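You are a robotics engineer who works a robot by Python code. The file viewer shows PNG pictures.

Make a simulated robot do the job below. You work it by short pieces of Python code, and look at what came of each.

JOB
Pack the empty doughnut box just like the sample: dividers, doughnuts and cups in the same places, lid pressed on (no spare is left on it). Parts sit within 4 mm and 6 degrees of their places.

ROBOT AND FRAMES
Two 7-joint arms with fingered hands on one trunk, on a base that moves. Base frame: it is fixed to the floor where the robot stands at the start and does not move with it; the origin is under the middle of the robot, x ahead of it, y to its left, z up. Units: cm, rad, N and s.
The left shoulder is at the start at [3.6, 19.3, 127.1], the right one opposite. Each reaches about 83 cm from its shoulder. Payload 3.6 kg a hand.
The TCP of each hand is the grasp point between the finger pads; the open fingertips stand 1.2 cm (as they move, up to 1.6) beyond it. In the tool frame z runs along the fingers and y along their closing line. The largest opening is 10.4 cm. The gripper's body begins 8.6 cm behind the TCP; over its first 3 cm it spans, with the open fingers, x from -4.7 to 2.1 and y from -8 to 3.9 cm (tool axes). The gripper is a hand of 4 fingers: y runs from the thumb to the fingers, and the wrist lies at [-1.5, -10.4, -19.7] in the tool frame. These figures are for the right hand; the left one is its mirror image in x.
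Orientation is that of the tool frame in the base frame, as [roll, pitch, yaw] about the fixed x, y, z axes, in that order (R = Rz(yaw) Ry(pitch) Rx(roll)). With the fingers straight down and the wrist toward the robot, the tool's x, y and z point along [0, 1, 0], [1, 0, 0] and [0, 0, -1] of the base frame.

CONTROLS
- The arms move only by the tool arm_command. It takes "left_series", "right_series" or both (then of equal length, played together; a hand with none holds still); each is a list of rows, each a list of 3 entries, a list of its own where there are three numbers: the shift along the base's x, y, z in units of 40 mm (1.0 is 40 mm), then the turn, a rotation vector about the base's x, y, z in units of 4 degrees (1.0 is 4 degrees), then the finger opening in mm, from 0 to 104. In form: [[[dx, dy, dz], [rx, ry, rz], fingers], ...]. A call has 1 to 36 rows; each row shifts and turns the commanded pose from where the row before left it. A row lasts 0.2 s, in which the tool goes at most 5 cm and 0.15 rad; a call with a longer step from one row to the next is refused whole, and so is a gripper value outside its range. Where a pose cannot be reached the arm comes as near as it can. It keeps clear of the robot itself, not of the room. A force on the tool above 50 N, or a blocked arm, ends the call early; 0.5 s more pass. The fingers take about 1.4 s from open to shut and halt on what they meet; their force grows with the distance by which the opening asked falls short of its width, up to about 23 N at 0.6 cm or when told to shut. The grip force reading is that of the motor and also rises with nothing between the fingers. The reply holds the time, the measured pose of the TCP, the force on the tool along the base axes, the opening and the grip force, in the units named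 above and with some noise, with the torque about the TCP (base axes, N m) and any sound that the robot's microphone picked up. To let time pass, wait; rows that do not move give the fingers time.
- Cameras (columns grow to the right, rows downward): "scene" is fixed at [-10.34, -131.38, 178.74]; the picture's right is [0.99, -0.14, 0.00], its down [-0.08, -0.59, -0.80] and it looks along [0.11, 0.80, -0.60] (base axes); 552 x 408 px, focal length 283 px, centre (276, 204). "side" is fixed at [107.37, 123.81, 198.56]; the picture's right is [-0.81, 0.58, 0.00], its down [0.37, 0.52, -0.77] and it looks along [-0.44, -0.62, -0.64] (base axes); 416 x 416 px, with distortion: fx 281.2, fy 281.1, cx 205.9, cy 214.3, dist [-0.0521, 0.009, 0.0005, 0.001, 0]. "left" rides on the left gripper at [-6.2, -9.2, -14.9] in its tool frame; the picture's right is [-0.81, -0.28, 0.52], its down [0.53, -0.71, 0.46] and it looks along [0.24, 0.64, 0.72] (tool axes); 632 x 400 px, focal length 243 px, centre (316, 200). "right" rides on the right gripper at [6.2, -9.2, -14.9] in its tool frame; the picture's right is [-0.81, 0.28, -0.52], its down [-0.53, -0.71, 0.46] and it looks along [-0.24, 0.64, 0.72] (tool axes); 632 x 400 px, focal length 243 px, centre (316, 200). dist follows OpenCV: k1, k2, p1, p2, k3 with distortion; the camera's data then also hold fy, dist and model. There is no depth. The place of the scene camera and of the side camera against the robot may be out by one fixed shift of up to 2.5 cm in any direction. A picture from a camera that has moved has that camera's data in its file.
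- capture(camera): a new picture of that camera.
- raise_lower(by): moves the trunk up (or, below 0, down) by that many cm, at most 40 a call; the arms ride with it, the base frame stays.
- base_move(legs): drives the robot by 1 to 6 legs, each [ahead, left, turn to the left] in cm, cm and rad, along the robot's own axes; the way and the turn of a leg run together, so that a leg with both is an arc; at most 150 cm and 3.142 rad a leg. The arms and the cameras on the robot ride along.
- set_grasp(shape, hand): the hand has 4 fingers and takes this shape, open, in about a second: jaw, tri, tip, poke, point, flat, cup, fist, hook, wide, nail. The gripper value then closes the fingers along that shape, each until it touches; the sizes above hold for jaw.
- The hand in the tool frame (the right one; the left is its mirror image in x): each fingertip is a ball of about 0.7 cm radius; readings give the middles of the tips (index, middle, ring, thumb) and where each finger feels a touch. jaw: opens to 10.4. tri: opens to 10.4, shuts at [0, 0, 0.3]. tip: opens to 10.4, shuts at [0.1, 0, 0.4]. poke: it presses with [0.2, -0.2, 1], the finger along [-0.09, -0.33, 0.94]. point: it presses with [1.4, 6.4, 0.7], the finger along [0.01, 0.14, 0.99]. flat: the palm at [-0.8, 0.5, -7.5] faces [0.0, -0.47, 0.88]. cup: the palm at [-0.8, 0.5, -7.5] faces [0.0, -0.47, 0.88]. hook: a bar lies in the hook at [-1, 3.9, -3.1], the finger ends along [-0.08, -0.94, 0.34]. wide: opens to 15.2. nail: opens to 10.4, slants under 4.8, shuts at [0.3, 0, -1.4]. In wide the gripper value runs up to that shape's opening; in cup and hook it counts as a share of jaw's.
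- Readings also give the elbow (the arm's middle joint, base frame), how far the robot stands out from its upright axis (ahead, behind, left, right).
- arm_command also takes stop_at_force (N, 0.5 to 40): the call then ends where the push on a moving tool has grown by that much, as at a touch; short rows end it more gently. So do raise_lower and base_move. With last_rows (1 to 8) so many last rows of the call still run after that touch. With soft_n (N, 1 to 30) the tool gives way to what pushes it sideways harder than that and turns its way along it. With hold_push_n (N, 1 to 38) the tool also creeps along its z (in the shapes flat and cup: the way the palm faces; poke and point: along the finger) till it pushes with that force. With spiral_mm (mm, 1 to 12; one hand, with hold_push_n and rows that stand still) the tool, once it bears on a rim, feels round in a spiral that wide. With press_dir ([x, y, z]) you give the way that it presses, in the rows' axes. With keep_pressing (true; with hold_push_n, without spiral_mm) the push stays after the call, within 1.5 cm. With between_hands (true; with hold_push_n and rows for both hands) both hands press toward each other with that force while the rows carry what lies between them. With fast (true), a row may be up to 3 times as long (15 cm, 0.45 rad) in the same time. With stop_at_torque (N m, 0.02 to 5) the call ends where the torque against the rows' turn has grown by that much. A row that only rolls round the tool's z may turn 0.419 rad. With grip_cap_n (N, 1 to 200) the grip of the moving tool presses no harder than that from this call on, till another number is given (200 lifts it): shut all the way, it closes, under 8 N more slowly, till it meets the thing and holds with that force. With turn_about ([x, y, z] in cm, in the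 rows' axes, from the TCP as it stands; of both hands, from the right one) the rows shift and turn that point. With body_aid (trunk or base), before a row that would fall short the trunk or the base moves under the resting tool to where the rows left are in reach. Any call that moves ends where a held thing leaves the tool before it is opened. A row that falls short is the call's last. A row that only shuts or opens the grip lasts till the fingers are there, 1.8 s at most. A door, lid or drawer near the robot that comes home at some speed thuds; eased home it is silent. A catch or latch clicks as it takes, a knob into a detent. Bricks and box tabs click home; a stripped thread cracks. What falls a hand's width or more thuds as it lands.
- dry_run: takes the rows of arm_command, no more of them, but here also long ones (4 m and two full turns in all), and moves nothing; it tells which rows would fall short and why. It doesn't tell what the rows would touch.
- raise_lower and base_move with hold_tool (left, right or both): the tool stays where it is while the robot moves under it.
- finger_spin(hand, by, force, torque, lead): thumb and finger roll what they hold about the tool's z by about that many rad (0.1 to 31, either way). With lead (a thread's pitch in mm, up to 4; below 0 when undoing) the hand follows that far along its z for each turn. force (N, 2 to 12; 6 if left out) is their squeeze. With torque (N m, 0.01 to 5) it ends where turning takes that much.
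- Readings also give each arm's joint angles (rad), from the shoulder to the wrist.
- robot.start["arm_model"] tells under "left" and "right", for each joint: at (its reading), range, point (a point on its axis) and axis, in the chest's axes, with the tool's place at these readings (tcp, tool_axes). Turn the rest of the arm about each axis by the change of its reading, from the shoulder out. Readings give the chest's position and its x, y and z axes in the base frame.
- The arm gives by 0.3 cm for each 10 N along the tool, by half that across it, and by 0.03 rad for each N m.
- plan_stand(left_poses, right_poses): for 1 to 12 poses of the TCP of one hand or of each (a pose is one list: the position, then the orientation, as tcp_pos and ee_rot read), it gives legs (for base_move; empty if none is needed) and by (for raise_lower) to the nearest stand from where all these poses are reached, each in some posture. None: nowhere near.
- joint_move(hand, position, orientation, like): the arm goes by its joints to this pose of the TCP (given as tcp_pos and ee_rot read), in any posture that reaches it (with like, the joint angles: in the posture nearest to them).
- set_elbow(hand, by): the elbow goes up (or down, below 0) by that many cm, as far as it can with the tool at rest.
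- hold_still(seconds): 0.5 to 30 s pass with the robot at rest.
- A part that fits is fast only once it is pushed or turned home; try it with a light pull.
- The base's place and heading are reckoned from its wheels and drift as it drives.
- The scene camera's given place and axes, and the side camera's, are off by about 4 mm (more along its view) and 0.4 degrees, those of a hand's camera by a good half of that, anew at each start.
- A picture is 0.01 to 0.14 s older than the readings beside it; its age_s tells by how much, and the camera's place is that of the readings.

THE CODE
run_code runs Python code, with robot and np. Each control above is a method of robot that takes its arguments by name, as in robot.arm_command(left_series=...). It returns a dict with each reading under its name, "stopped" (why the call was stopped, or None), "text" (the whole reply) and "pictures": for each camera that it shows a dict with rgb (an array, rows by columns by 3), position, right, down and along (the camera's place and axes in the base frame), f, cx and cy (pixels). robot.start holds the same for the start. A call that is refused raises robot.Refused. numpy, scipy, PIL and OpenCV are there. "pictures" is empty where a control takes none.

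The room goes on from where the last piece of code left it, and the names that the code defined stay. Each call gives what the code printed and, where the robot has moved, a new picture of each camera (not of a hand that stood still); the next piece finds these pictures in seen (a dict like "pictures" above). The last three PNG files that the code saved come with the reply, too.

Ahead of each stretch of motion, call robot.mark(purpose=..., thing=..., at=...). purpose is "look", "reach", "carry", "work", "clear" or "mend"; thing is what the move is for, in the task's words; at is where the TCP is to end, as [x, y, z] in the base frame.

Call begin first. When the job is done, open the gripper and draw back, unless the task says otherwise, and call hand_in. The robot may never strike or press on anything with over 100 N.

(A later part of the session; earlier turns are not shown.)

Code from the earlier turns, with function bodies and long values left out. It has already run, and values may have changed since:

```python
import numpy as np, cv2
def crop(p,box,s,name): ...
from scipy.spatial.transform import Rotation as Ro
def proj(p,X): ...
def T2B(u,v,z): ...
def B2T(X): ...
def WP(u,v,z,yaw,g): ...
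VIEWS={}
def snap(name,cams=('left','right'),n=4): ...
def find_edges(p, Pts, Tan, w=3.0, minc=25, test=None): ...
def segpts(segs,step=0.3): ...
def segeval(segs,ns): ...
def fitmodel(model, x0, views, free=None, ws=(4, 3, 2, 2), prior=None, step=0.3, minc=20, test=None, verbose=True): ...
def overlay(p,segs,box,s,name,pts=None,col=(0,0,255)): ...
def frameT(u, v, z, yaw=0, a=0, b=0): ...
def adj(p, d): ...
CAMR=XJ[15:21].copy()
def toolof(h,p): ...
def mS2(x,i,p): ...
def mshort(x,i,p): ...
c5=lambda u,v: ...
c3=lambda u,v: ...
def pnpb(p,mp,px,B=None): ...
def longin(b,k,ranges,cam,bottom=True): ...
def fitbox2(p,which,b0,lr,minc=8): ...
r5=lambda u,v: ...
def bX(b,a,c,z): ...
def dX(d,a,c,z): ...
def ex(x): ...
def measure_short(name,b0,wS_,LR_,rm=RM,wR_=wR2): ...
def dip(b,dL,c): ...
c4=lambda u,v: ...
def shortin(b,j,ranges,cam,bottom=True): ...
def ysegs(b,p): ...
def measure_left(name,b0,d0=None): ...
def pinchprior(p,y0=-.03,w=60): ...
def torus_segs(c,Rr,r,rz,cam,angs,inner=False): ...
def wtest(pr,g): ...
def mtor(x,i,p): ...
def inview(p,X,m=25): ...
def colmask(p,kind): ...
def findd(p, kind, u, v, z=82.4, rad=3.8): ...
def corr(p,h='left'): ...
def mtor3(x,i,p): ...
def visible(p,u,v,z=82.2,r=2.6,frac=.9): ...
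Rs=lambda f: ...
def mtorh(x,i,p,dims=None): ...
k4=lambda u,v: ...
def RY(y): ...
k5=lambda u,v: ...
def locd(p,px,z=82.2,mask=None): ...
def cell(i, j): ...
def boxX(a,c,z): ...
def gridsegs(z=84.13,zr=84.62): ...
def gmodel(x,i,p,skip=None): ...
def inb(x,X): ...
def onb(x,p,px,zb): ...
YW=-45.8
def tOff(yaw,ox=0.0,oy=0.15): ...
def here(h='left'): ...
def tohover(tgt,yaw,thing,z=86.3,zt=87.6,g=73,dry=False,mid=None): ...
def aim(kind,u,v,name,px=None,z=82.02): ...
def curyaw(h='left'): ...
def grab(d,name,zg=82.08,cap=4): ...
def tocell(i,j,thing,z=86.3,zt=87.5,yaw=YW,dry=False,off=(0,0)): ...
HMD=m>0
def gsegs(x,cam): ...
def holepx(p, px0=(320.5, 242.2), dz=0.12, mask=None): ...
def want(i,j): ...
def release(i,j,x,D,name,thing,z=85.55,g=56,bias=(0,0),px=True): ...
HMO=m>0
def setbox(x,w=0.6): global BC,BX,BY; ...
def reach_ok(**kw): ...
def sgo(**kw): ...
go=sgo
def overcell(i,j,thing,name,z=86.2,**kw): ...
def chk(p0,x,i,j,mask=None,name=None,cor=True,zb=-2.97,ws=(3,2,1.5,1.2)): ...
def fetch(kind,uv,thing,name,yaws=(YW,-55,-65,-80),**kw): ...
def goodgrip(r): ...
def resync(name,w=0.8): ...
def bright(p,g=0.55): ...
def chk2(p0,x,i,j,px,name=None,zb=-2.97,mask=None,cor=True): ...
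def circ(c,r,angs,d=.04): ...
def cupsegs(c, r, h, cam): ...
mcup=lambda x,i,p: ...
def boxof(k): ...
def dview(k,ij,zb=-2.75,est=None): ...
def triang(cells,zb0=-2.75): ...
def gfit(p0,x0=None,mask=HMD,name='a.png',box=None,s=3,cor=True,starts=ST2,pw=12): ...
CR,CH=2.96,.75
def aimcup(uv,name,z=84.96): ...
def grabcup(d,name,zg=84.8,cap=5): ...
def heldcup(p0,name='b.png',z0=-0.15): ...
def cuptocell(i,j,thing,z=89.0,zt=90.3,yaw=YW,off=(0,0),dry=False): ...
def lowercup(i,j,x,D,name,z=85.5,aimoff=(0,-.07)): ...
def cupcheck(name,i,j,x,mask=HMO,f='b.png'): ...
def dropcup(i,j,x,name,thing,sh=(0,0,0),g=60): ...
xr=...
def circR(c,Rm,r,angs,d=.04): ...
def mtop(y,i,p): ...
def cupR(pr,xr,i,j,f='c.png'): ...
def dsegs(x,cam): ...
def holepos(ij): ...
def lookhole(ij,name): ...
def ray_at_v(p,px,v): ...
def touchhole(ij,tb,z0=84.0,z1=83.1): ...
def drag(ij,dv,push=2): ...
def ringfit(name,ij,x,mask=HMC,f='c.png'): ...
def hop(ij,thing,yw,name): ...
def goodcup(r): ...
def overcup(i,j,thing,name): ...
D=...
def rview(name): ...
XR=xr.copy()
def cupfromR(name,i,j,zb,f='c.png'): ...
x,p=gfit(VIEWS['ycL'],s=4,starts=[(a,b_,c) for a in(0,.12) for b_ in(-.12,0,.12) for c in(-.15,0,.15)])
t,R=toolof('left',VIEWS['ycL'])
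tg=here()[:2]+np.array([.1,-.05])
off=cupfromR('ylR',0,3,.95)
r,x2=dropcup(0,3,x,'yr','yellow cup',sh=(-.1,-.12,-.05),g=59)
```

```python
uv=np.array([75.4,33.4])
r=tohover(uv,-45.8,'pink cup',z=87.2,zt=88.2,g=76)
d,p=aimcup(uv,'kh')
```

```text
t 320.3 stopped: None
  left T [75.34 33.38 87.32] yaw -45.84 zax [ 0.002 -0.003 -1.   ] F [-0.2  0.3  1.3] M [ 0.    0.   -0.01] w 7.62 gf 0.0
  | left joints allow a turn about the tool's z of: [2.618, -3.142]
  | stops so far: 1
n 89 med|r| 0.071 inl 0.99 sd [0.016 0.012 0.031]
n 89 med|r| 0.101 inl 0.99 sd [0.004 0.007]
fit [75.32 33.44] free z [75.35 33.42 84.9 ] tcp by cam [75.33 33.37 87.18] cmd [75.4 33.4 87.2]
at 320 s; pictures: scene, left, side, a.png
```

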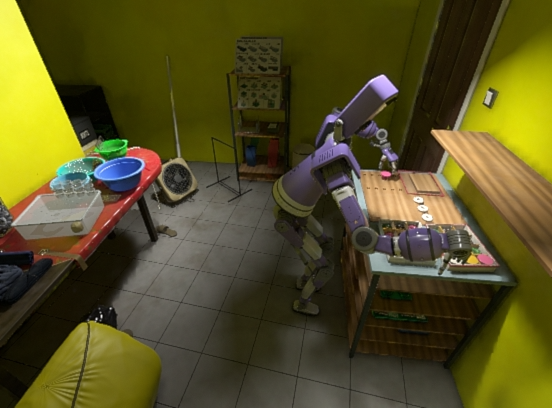

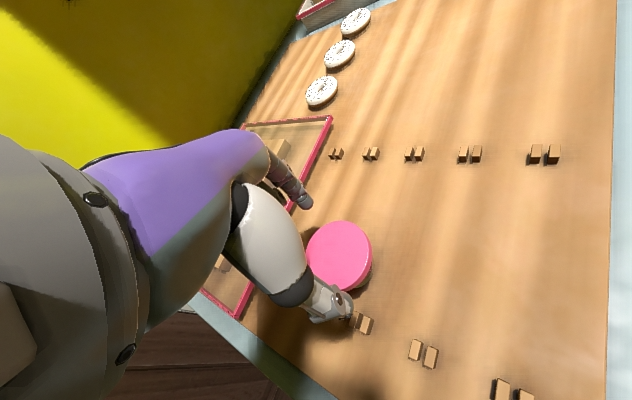

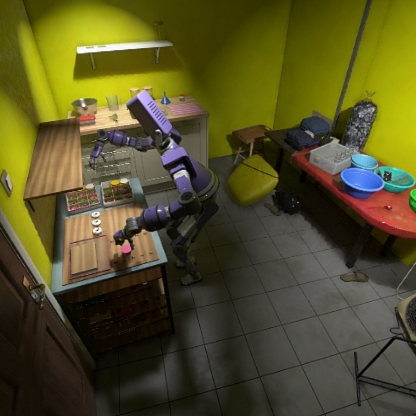

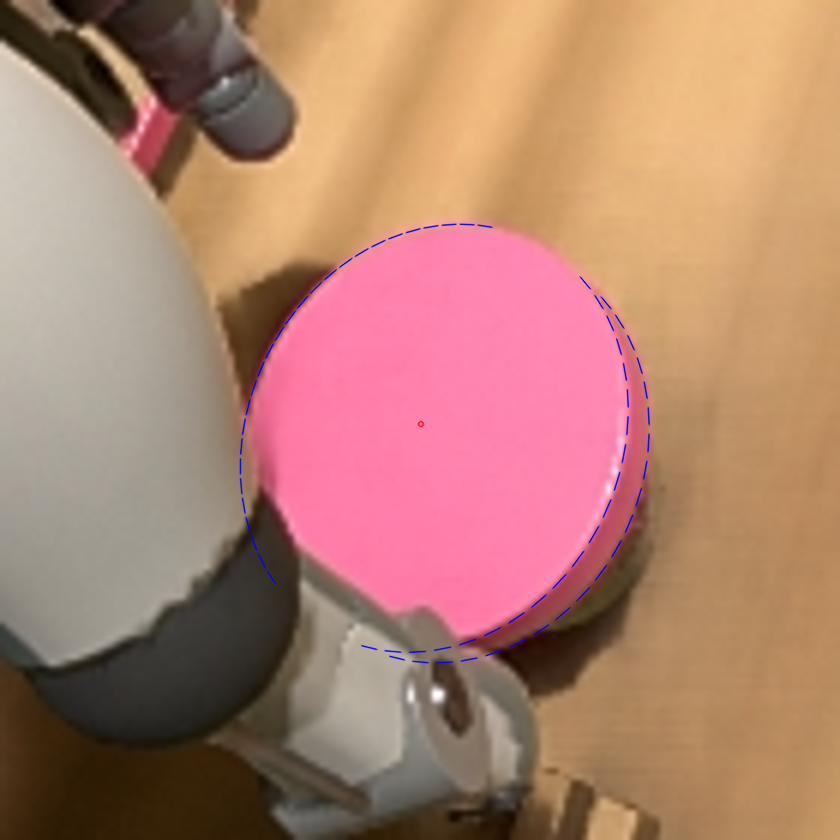

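```python
snap('m3',('right',),n=1);pr=rview('m3R')
cupR(pr,XR,0,3,'b.png');cupR(pr,XR,-1,3,'c.png')
resync('kh')
r=grabcup(d+tOff(-45.8),'kh',zg=84.85);goodcup(r)
snap('kg',('left',),n=1)
cuptocell(1,3,'pink cup',off=(.1,-.15),z=85.6,dry=True)
```

```text
n 126 med|r| 0.135 inl 0.9 sd [0.005 0.021 0.031]
level fit [-0.07 -0.05 -0.24]
n 126 med|r| 0.089 inl 0.9 sd [0.006 0.027 0.042 0.337 0.267]
tilt fit [-0.06  0.01 -0.32] [ 0.9 -0.4]
n 105 med|r| 0.122 inl 0.99 sd [0.006 0.018 0.027]
level fit [ 0.08  0.15 -0.22]
n 105 med|r| 0.087 inl 1.0 sd [0.005 0.034 0.052 0.317 0.245]
tilt fit [ 0.07  0.22 -0.32] [ 0.8 -0.4]
resync [-0.06 -0.03  0.05]
target [75.33 33.45]
t 323.6 stopped: None
  left T [75.4  33.52 84.73] yaw -45.84 zax [ 0.003 -0.001 -1.   ] F [ 0.6 -0.4  0.8] M [-0.02 -0.05  0.  ] w 5.39 gf 4.7
  | left_touch: [[-0.13, 2.97, 0.38], -, -, [-0.07, -3.02, 0.3]]
  | left joints allow a turn about the tool's z of: [2.618, -0.349]
  | stops so far: 1
[[-0.01, 3.44, 0.47], [0.88, -0.31, -5.21], [2.45, -0.64, -5.98], [0.03, -3.45, 0.36]]
good grip
36 rows: every row is in reach
at 324 s; pictures: scene, left, side, b.png, c.png
```

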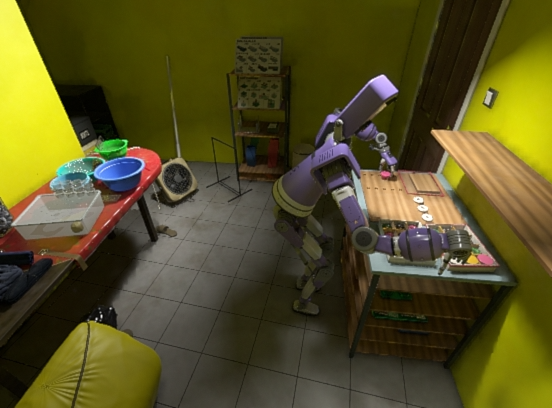

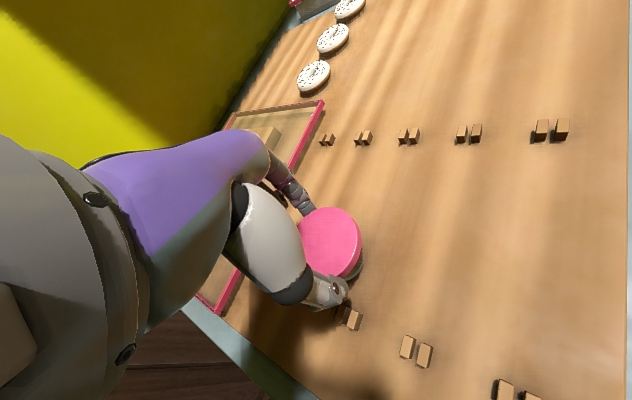

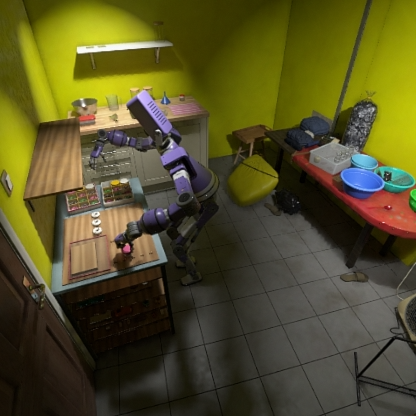

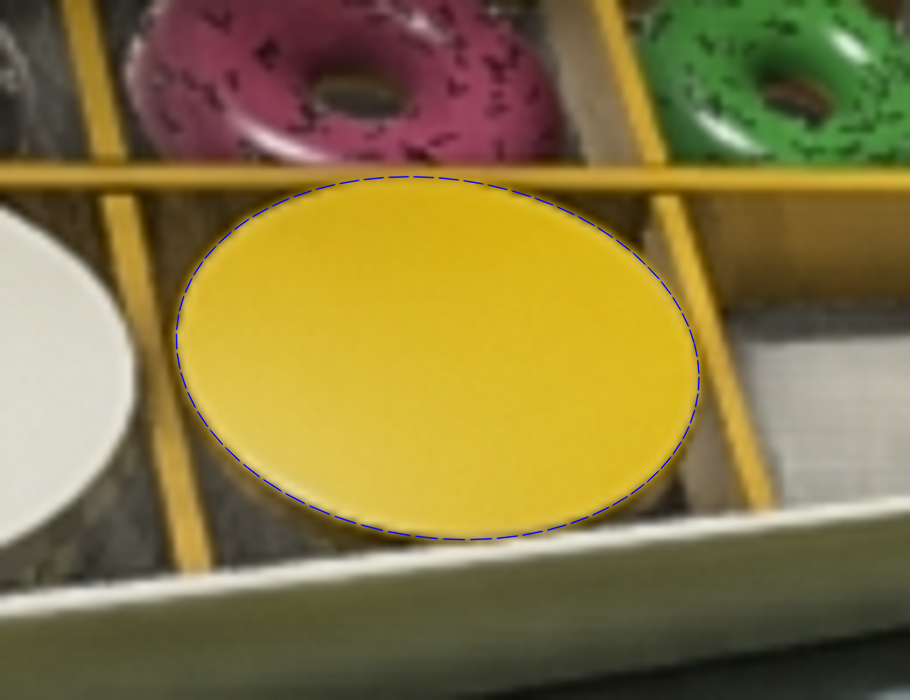

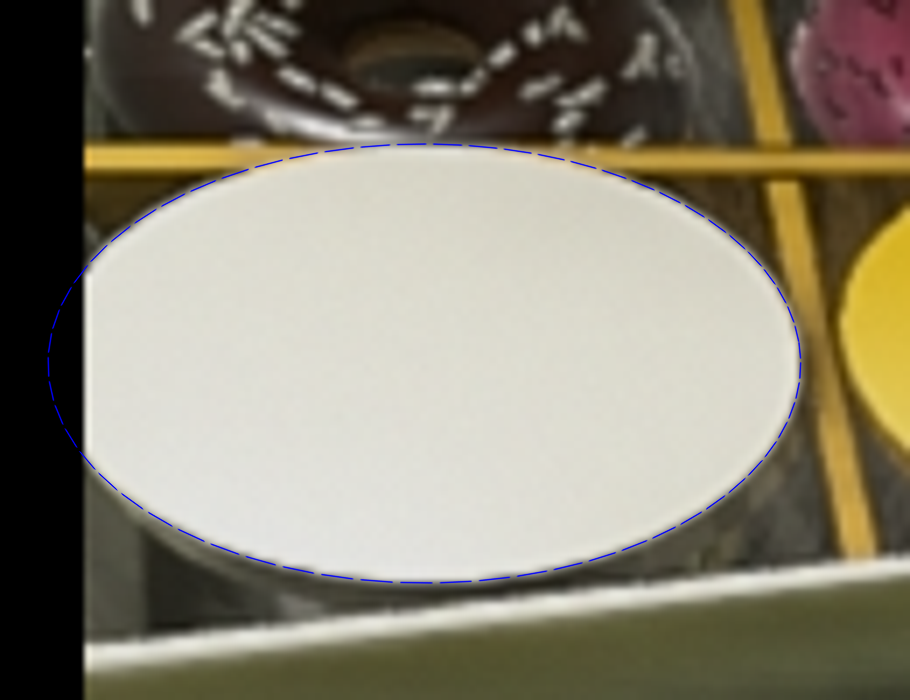

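```python
tgt=cell(1,3)+np.array([.0,-.05]);h=here();e=(tgt-h[:2])/np.linalg.norm(tgt-h[:2])
robot.mark(purpose='carry',thing='pink cup',at=list(T2B(*tgt,85.6)))
r=go(left=[WP(h[0],h[1],h[2]+2.2,YW,0),WP(*(h[:2]+e*3),88.6,YW,0),WP(*(h[:2]+e*14),90.3,YW,0),WP(*(tgt-e*3),90.2,YW,0),WP(*tgt,88.9,YW,0)],vmax=3.4)
o=snap('kc',n=1)
x,p=gfit(o['left'],s=3,starts=[(a,b_,c) for a in(0,.12) for b_ in(-.12,0,.12) for c in(-.15,0,.15)])
D=heldcup(o['left']);t,R=toolof('left',o['left'])
print('cup off',(inb(x,D)-np.r_[want(1,3),0]).round(2),'tcp off',(inb(x,t)-np.r_[want(1,3),0]).round(2))
off=cupfromR('kcR',1,3,4.3)
```

```text
t 329.3 stopped: None
  left T [ 78.97 -35.83  88.91] yaw -45.84 zax [ 0.003 -0.001 -1.   ] F [-0.2  0.   0.2] M [ 0.02 -0.01 -0.01] w 5.39 gf 5.1
  | left_touch: [[0.0, 2.93, 0.46], -, -, [0.01, -2.96, 0.35]]
  | left joints allow a turn about the tool's z of: [0.873, -0.349]
  | stops so far: 1
box [ 72.615 -26.156  84.534  -0.888   0.047  -0.077] inl 105 / 150
n 57 med|r| 0.085 inl 0.93 sd [0.047 0.03  0.084]
cup in tool [-0.07  0.1  -0.06]
cup off [ 0.1  -0.26  4.27] tcp off [ 0.08 -0.15  4.21]
right cam: cup off [-0.08 -0.25  4.43] 101
at 329 s; pictures: scene, left, side, a.png, b.png, c.png
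```

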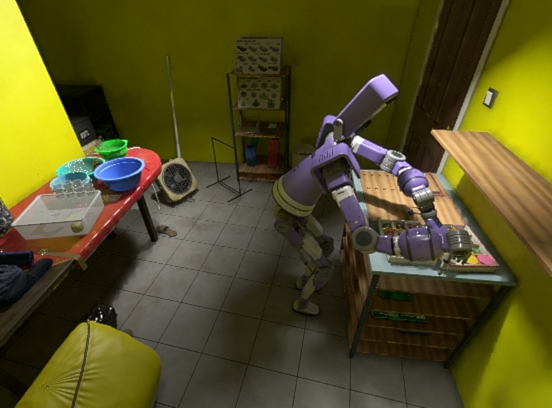

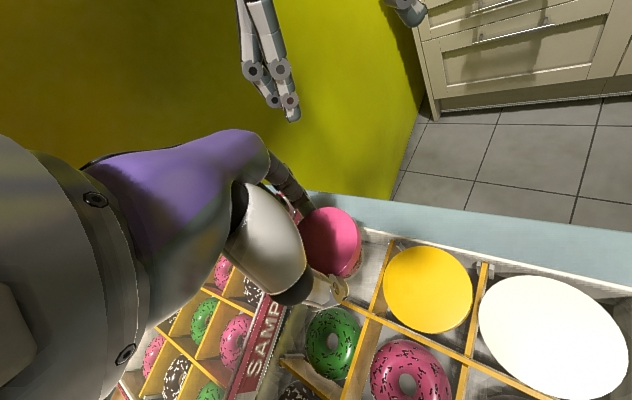

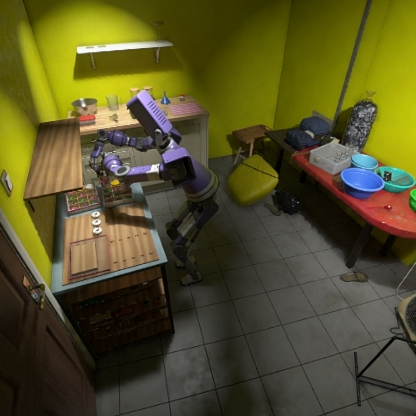

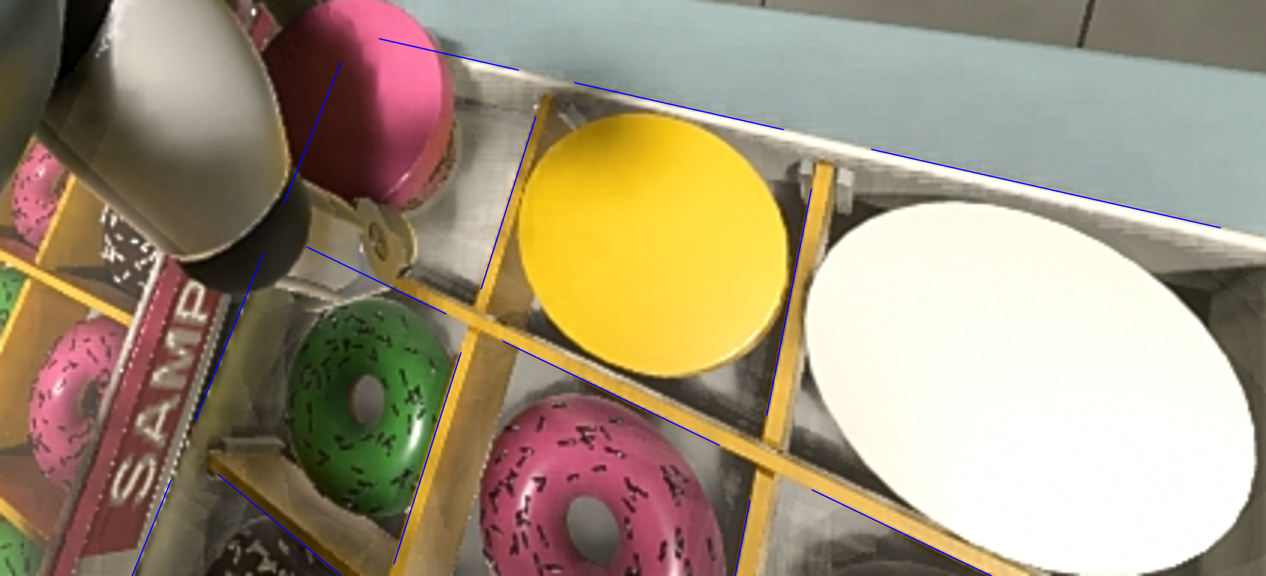

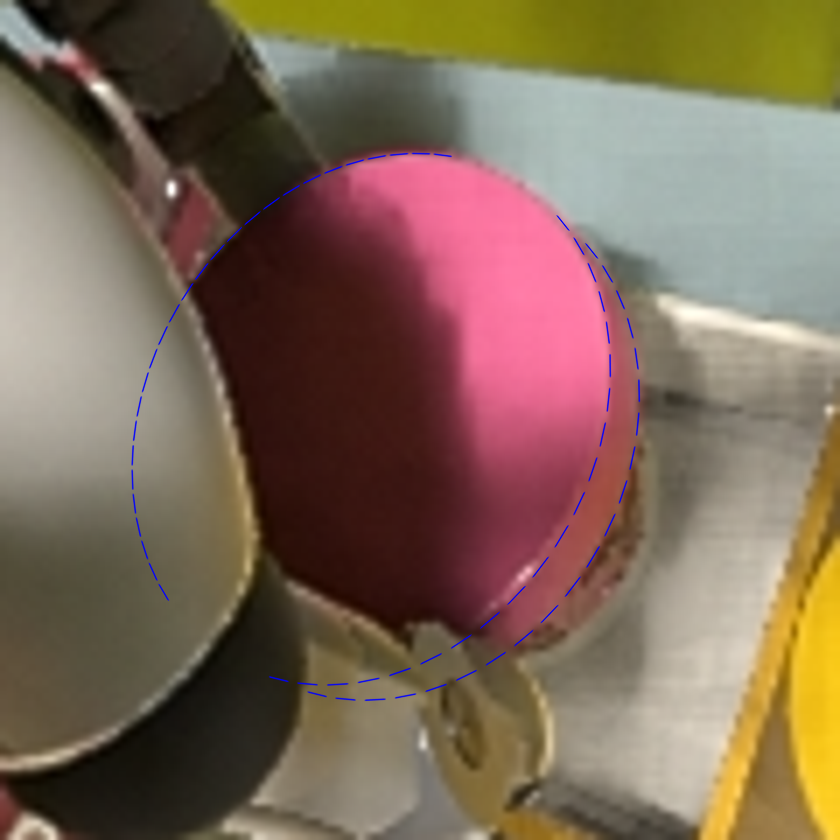

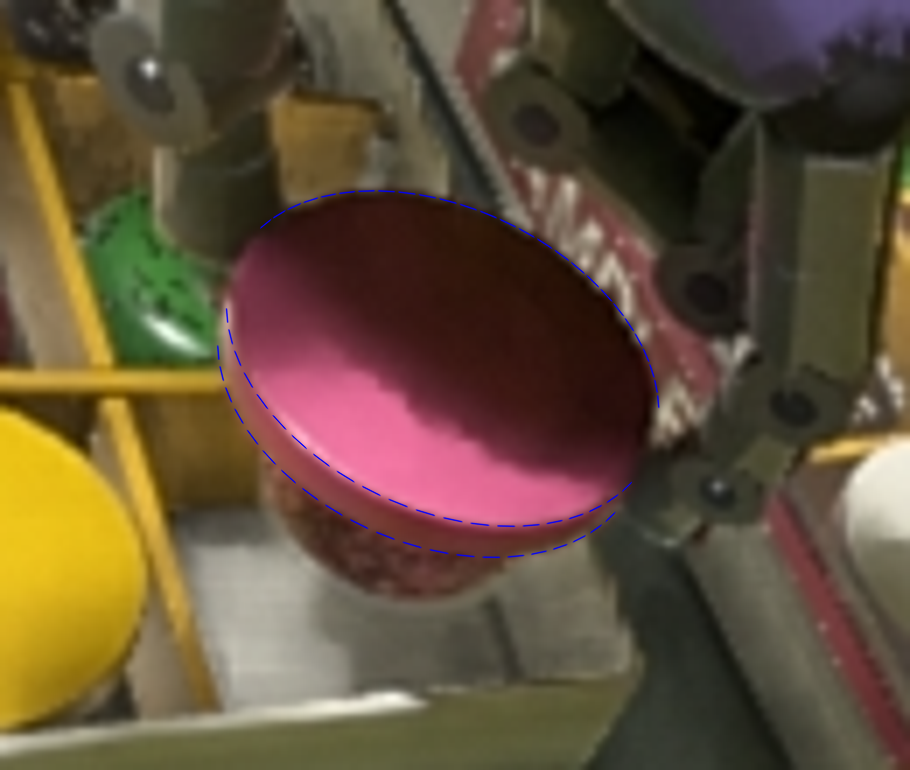

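```python
tg=here()[:2]+np.array([0,.15])
r=go(left=[WP(*tg,88,YW,0),WP(*tg,85.65,YW,0)],vmax=0.6,stop_at_force=2)
o=snap('kl',n=1);off=cupfromR('klR',1,3,.95)
if not r['stopped'] and -.08<off[0]<.17 and -.17<off[1]<.07:
    r,x2=dropcup(1,3,x,'kr','pink cup',g=59);cupfromR('krR',1,3,-.25,f='a.png')
```

```text
t 331.2 stopped: None
  left T [ 78.99 -35.66  85.53] yaw -45.84 zax [ 0.003 -0.001 -1.   ] F [-0.6 -0.2  0.5] M [-0.03  0.04 -0.01] w 5.4 gf 5.0
  | left_touch: [[-0.03, 2.89, 0.44], -, -, [0.14, -2.91, 0.32]]
  | left joints allow a turn about the tool's z of: [0.873, -0.349]
  | stops so far: 1
right cam: cup off [-0.05 -0.02  1.22] 95
t 332.1 stopped: None
  left T [ 78.97 -35.68  85.57] yaw -45.84 zax [ 0.003 -0.001 -1.   ] F [0.8 0.9 0.4] M [-0.03  0.    0.05] w 5.92 gf 0.0
  | left joints allow a turn about the tool's z of: [0.873, -0.349]
  | stops so far: 1
[[0.05, 3.66, 0.38], [0.92, -0.35, -5.61], [2.47, -0.54, -6.35], [0.14, -3.72, 0.34]]
box [ 72.67  -25.983  84.759  -1.016   0.099  -0.078] inl 97 / 138
cup (1, 3) off [ 0.22  0.12 -0.15] score 61
right cam: cup off [ 0.09  0.19 -0.08] 83
at 332 s; pictures: scene, left, side, b.png, c.png, a.png
```

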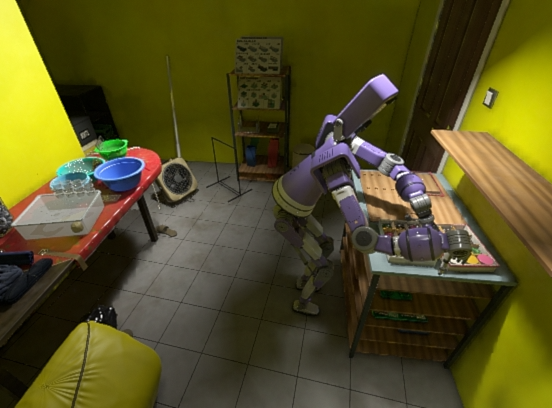

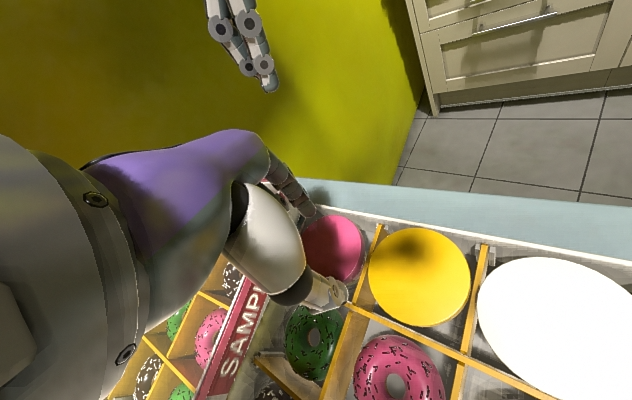

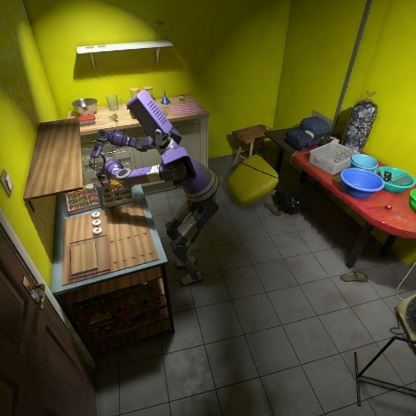

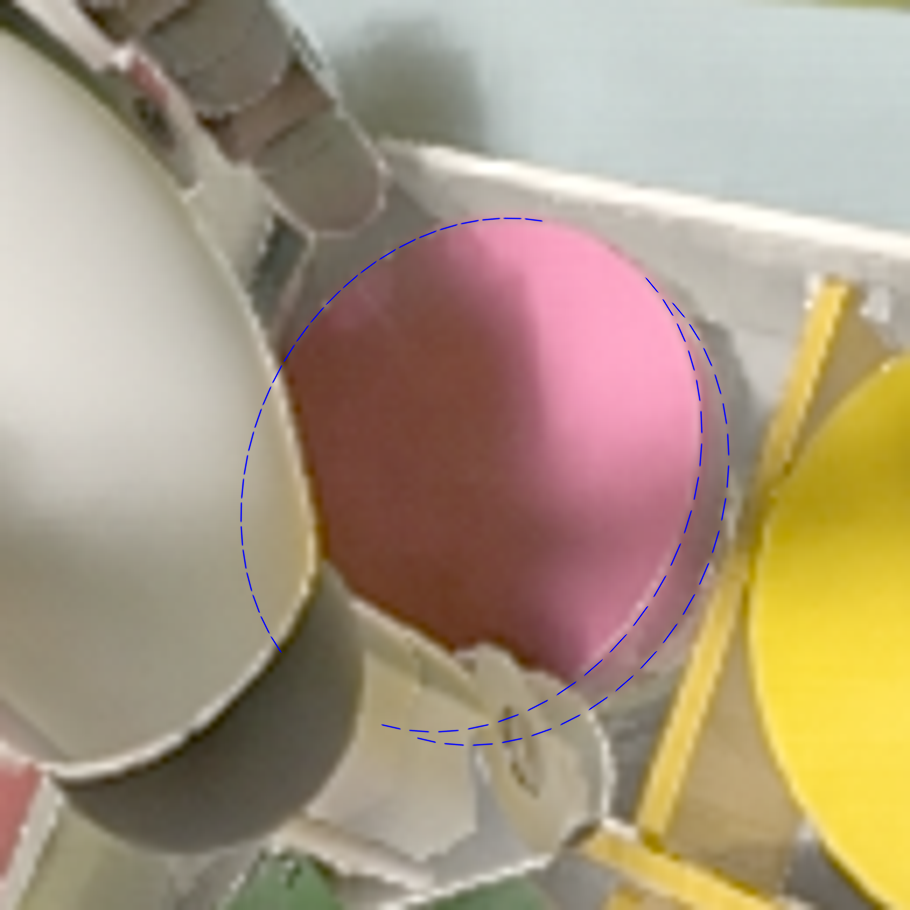

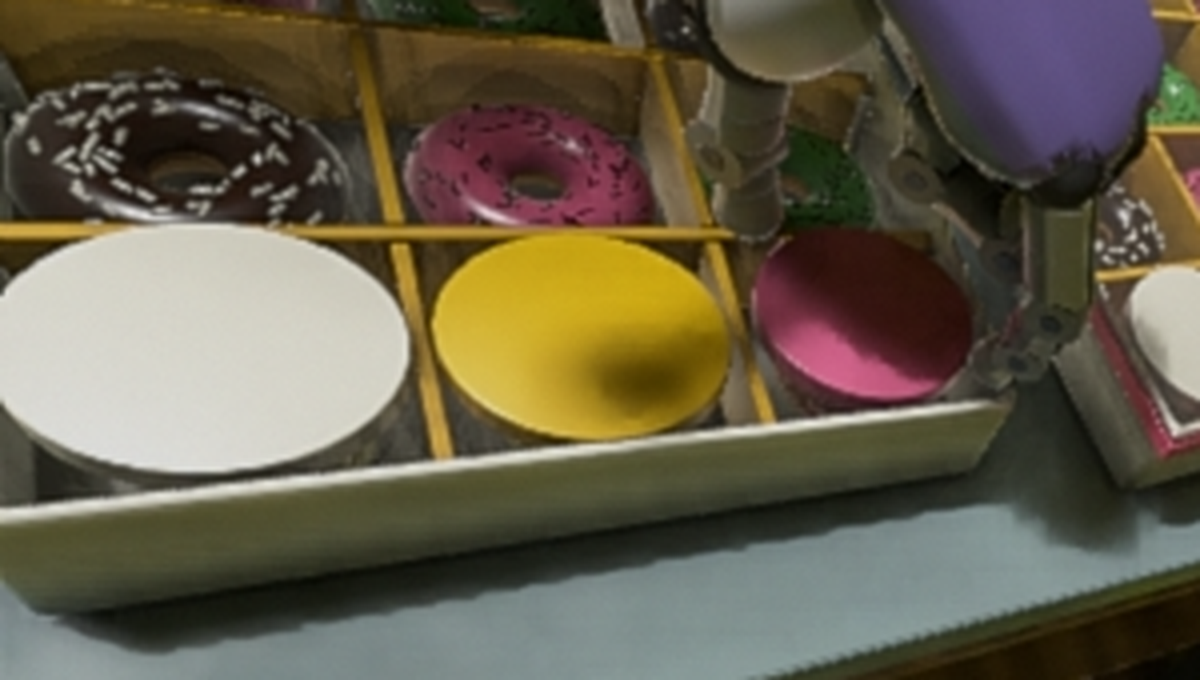

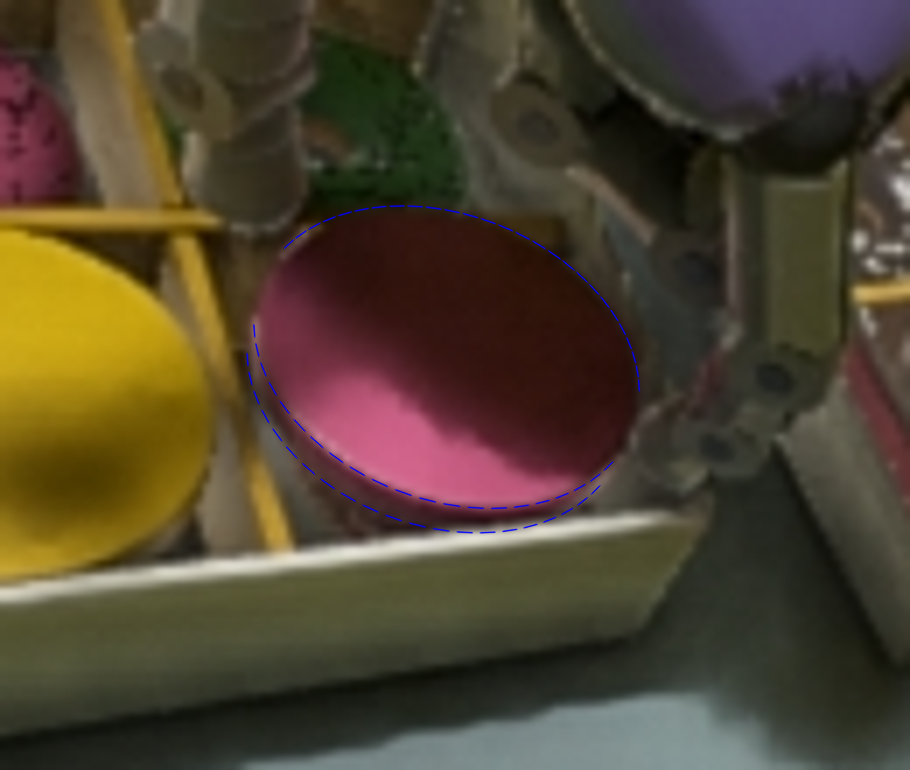

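```python
def jointcup(i,j,views,f=None):
    # views: list of (picture, box pose); unknown in the box frame: a,c,z,tilts
    def mdl(y,k,p):
        xb=views[k][1];o_,R_=frameT(*xb[:4],*xb[4:6]);Rm=R_@Ro.from_rotvec(np.radians([y[3],y[4],0])).as_matrix()
        return circR(o_+R_@np.r_[want(i,j)+y[:2],y[2]],Rm,CR,np.arange(0,6.28,.1))
    ps=[v[0] for v in views];best=None
    for y0 in([.1,.15,-.1,0,0],[.1,.15,-.25,0,0],[.1,.2,-.1,3,0],[0,0,-.25,0,0]):
        y=fitmodel(mdl,y0,ps,ws=(1.5,1.2,1.0),step=.2,minc=8,verbose=False);sc=0
        for k,p in enumerate(ps):
            S_=mdl(y,k,p);Pp,Tt=segeval(S_,segpts(S_,.2));f_,n,ok=find_edges(p,Pp,Tt,1.2,6);sc+=((abs(((proj(p,Pp)-f_)*n).sum(1))<.3)&ok).sum()
        if best is None or sc>best[0]: best=(sc,y)
    print((i,j),best[1].round(2),best[0])
    if f:
        for k,p in enumerate(ps):
            S_=mdl(best[1],k,p);q=proj(p,np.mean([s_[0] for s_ in S_],0)).astype(int);overlay(p,S_,(q[0]-50,q[1]-50,q[0]+50,q[1]+50),8,f[k])
pl=bright(corr(VIEWS['krL']),.7);pl['mask']=HMO;pr=bright(rview('krR'),.7)
jointcup(0,3,[(pl,x2),(pr,XR)]);jointcup(-1,3,[(pl,x2),(pr,XR)]);jointcup(1,3,[(pl,x2),(pr,XR)],f=['a.png','b.png'])
jointcup(1,3,[(pr,XR)]);jointcup(0,3,[(pr,XR)])
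```

```text
(0, 3) [-0.08 -0.16 -0.08  0.08 -0.1 ] 161
(-1, 3) [ 0.09  0.05 -0.07  0.03 -0.69] 145
(1, 3) [ 0.11  0.17 -0.    0.11  1.35] 117
(1, 3) [ 0.06  0.17 -0.03  0.42  0.23] 83
(0, 3) [-0.05  0.08 -0.41  2.42  0.02] 76
at 332 s; pictures: a.png, b.png
```

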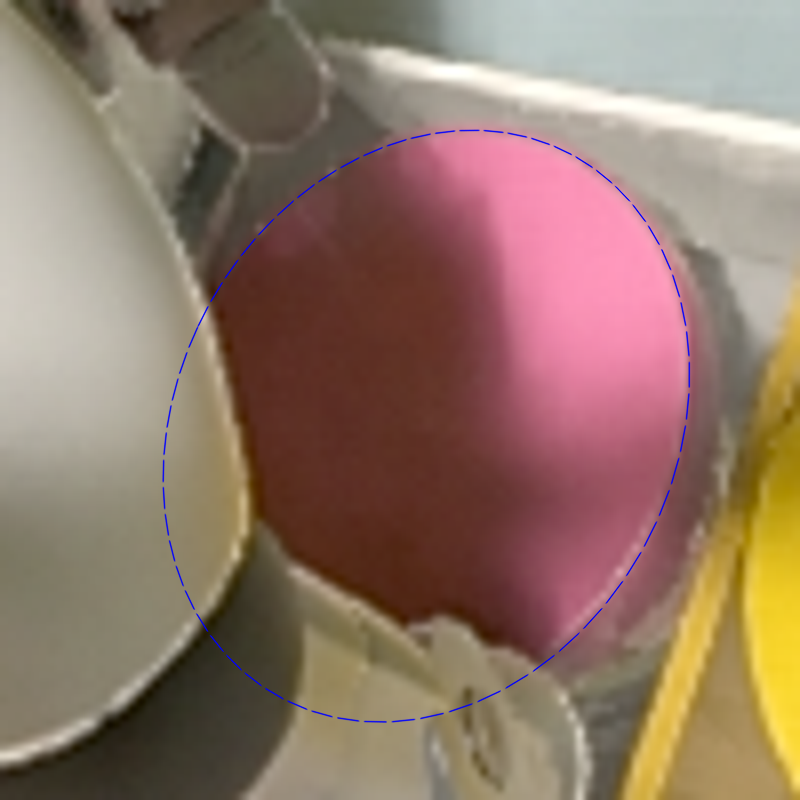

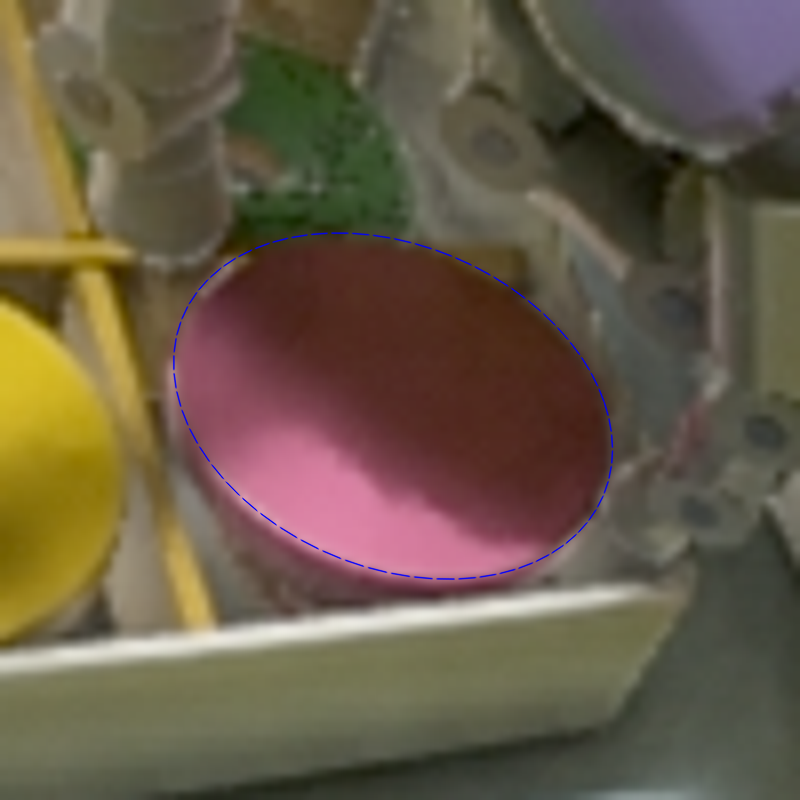

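```python
crop(VIEWS['khL'],(190,100,350,330),6,'a.png')
crop(VIEWS['c2hL'],(130,230,310,400),6,'b.png')
crop(VIEWS['g3hL'],(190,290,400,400),6,'c.png')
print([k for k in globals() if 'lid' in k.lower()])
```

```text
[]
at 332 s; pictures: a.png, b.png, c.png
```

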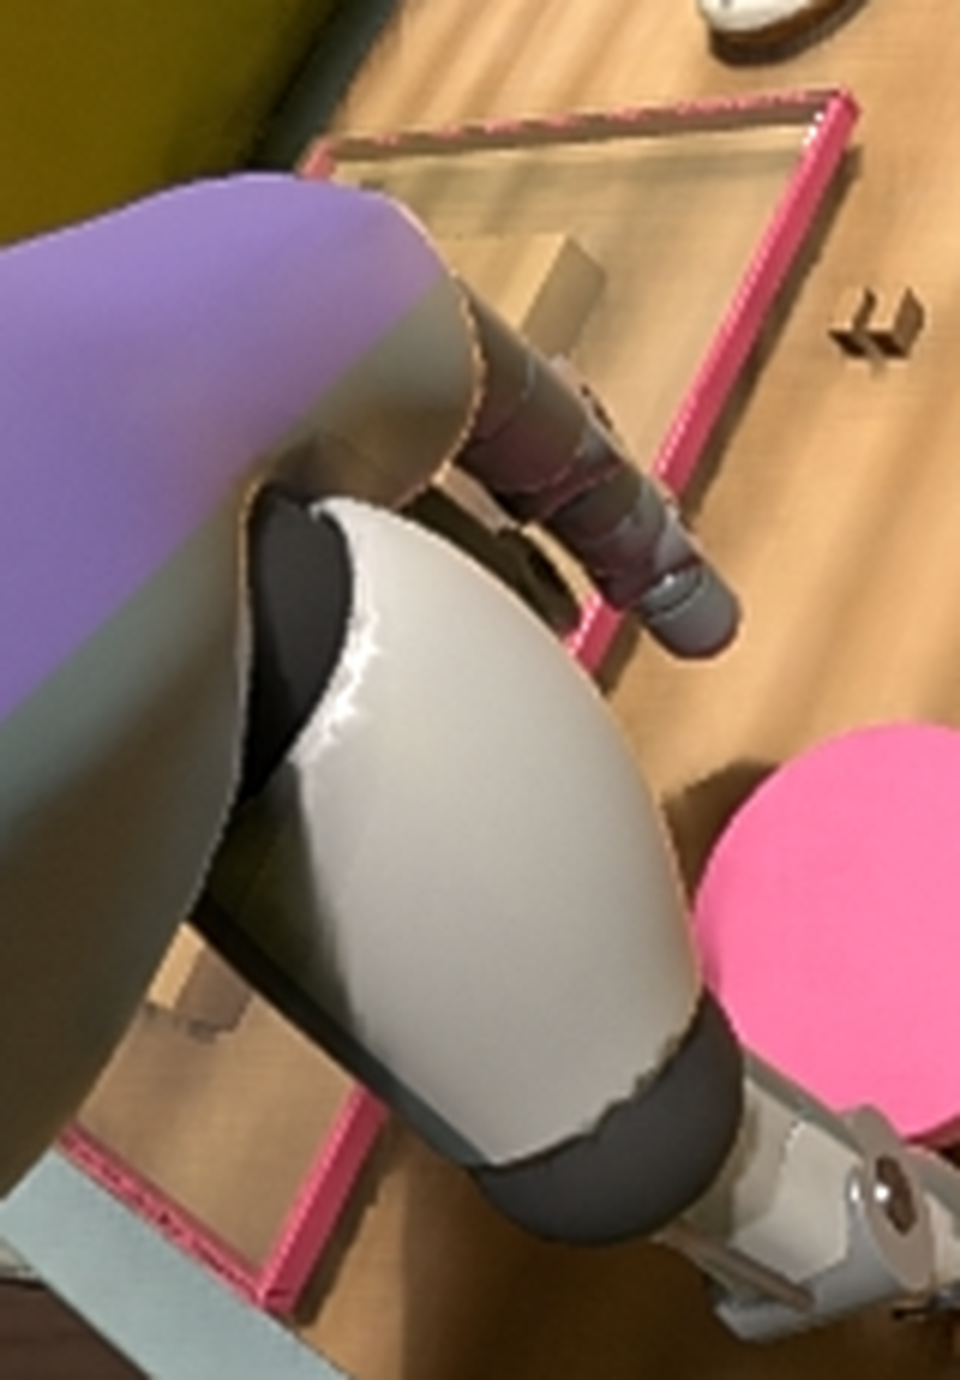

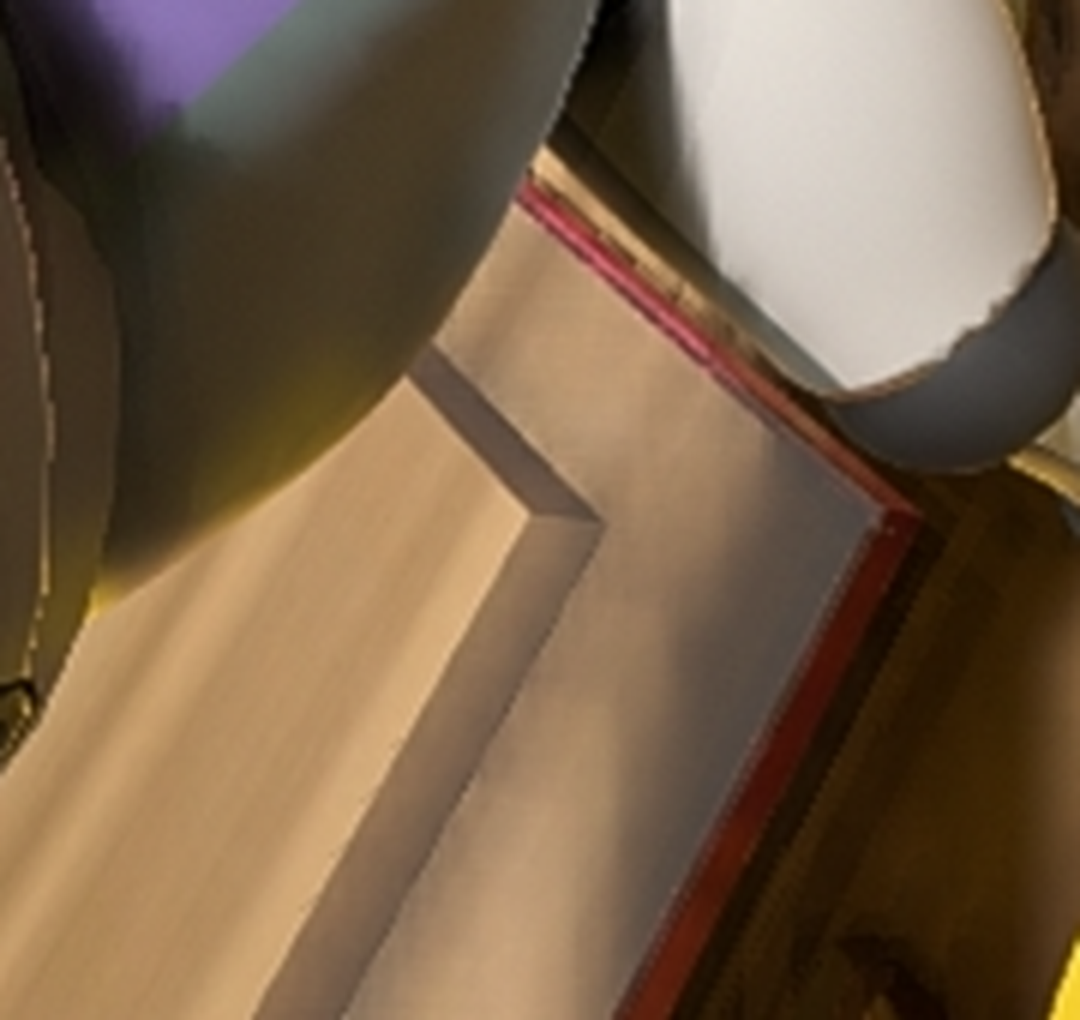

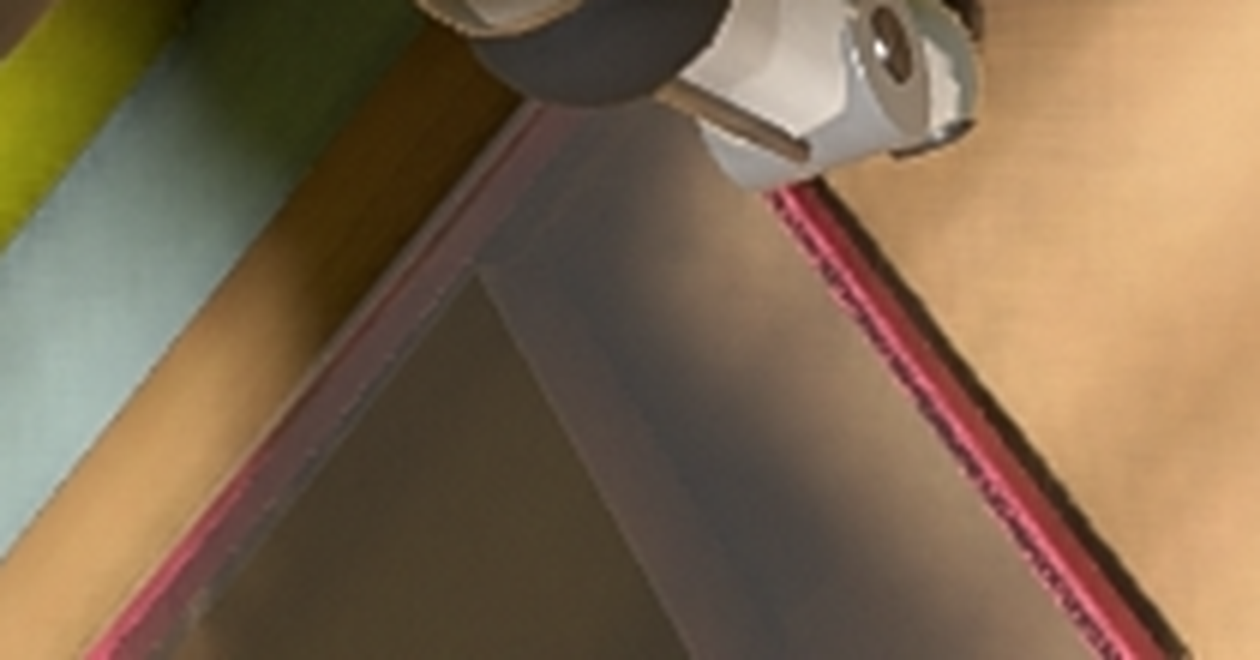

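```python
def lidsegs(x,cam,dims=None,inner=True,sides='NFLR'):
    # x: u,v,z(top),yaw,tilt,tilt,W,L,H,t
    o_,R_=frameT(*x[:4],*x[4:6]);X=lambda a,c,z:o_+R_@np.array([a,c,z]);cb=R_.T@(cam-o_)
    W,L,H,t=x[6:10] if dims is None else dims;S=[];w,l=W/2,L/2
    for nm,sg in(('N',-1),('F',1)):
        if nm not in sides: continue
        out=cb[0]*sg>w
        es=[(w,-H),(w-t,0)] if out else [(w,0),(w-t,-H)]
        for a,z in es[:2 if inner else 1]: S.append((X(sg*a,-l+.6,z),X(sg*a,l-.6,z)))
    for nm,sg in(('R',-1),('L',1)):
        if nm not in sides: continue
        out=cb[1]*sg>l
        es=[(l,-H),(l-t,0)] if out else [(l,0),(l-t,-H)]
        for c,z in es[:2 if inner else 1]: S.append((X(-w+.6,sg*c,z),X(w-.6,sg*c,z)))
    return S
def pinkimg(p):
    q=dict(p);a=p['rgb'].astype(float)+4
    s_=np.clip((a[...,0]+a[...,2]*.9-1.9*a[...,1])/(a.sum(2))*700+60,0,255)
    q['rgb']=np.repeat(s_.astype(np.uint8)[...,None],3,2);return q
ks=['khL','kgL','yhL','c2hL','g3hL','whL']
vs=[]
for k in ks:
    p=corr(VIEWS[k]);p['mask']=cv2.dilate(HMD.astype(np.uint8),np.ones((7,7),np.uint8))>0;vs.append(p)
xl=np.array([95.1,28.4,82.9,-.8,0,0,20.5,26.8,.8,.2])
mlid=lambda x,i,p:lidsegs(x,p['position'])
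xl=fitmodel(mlid,xl,vs,free=[0,1,2,3],ws=(3,2),minc=10);print(xl.round(2))
xl=fitmodel(mlid,xl,vs,free=[0,1,2,3,6,7,8,9],ws=(2,1.5,1.2),minc=10);print(xl.round(2))
overlay(vs[0],mlid(xl,0,vs[0]),(190,100,350,330),6,'a.png')
overlay(vs[3],mlid(xl,0,vs[3]),(130,230,310,400),6,'b.png')
overlay(vs[4],mlid(xl,0,vs[4]),(190,290,400,400),6,'c.png')
```

```text
n 699 med|r| 0.592 inl 0.51 sd [0.008 0.004 0.006 0.032]
[95.23 28.48 82.88 -1.8   0.    0.   20.5  26.8   0.8   0.2 ]
n 701 med|r| 0.403 inl 0.62 sd [0.008 0.007 0.013 0.029 0.017 0.018 0.019 0.013]
[95.3  28.46 82.71 -1.93  0.    0.   20.76 27.08  0.52  0.42]
at 332 s; pictures: a.png, b.png, c.png
```

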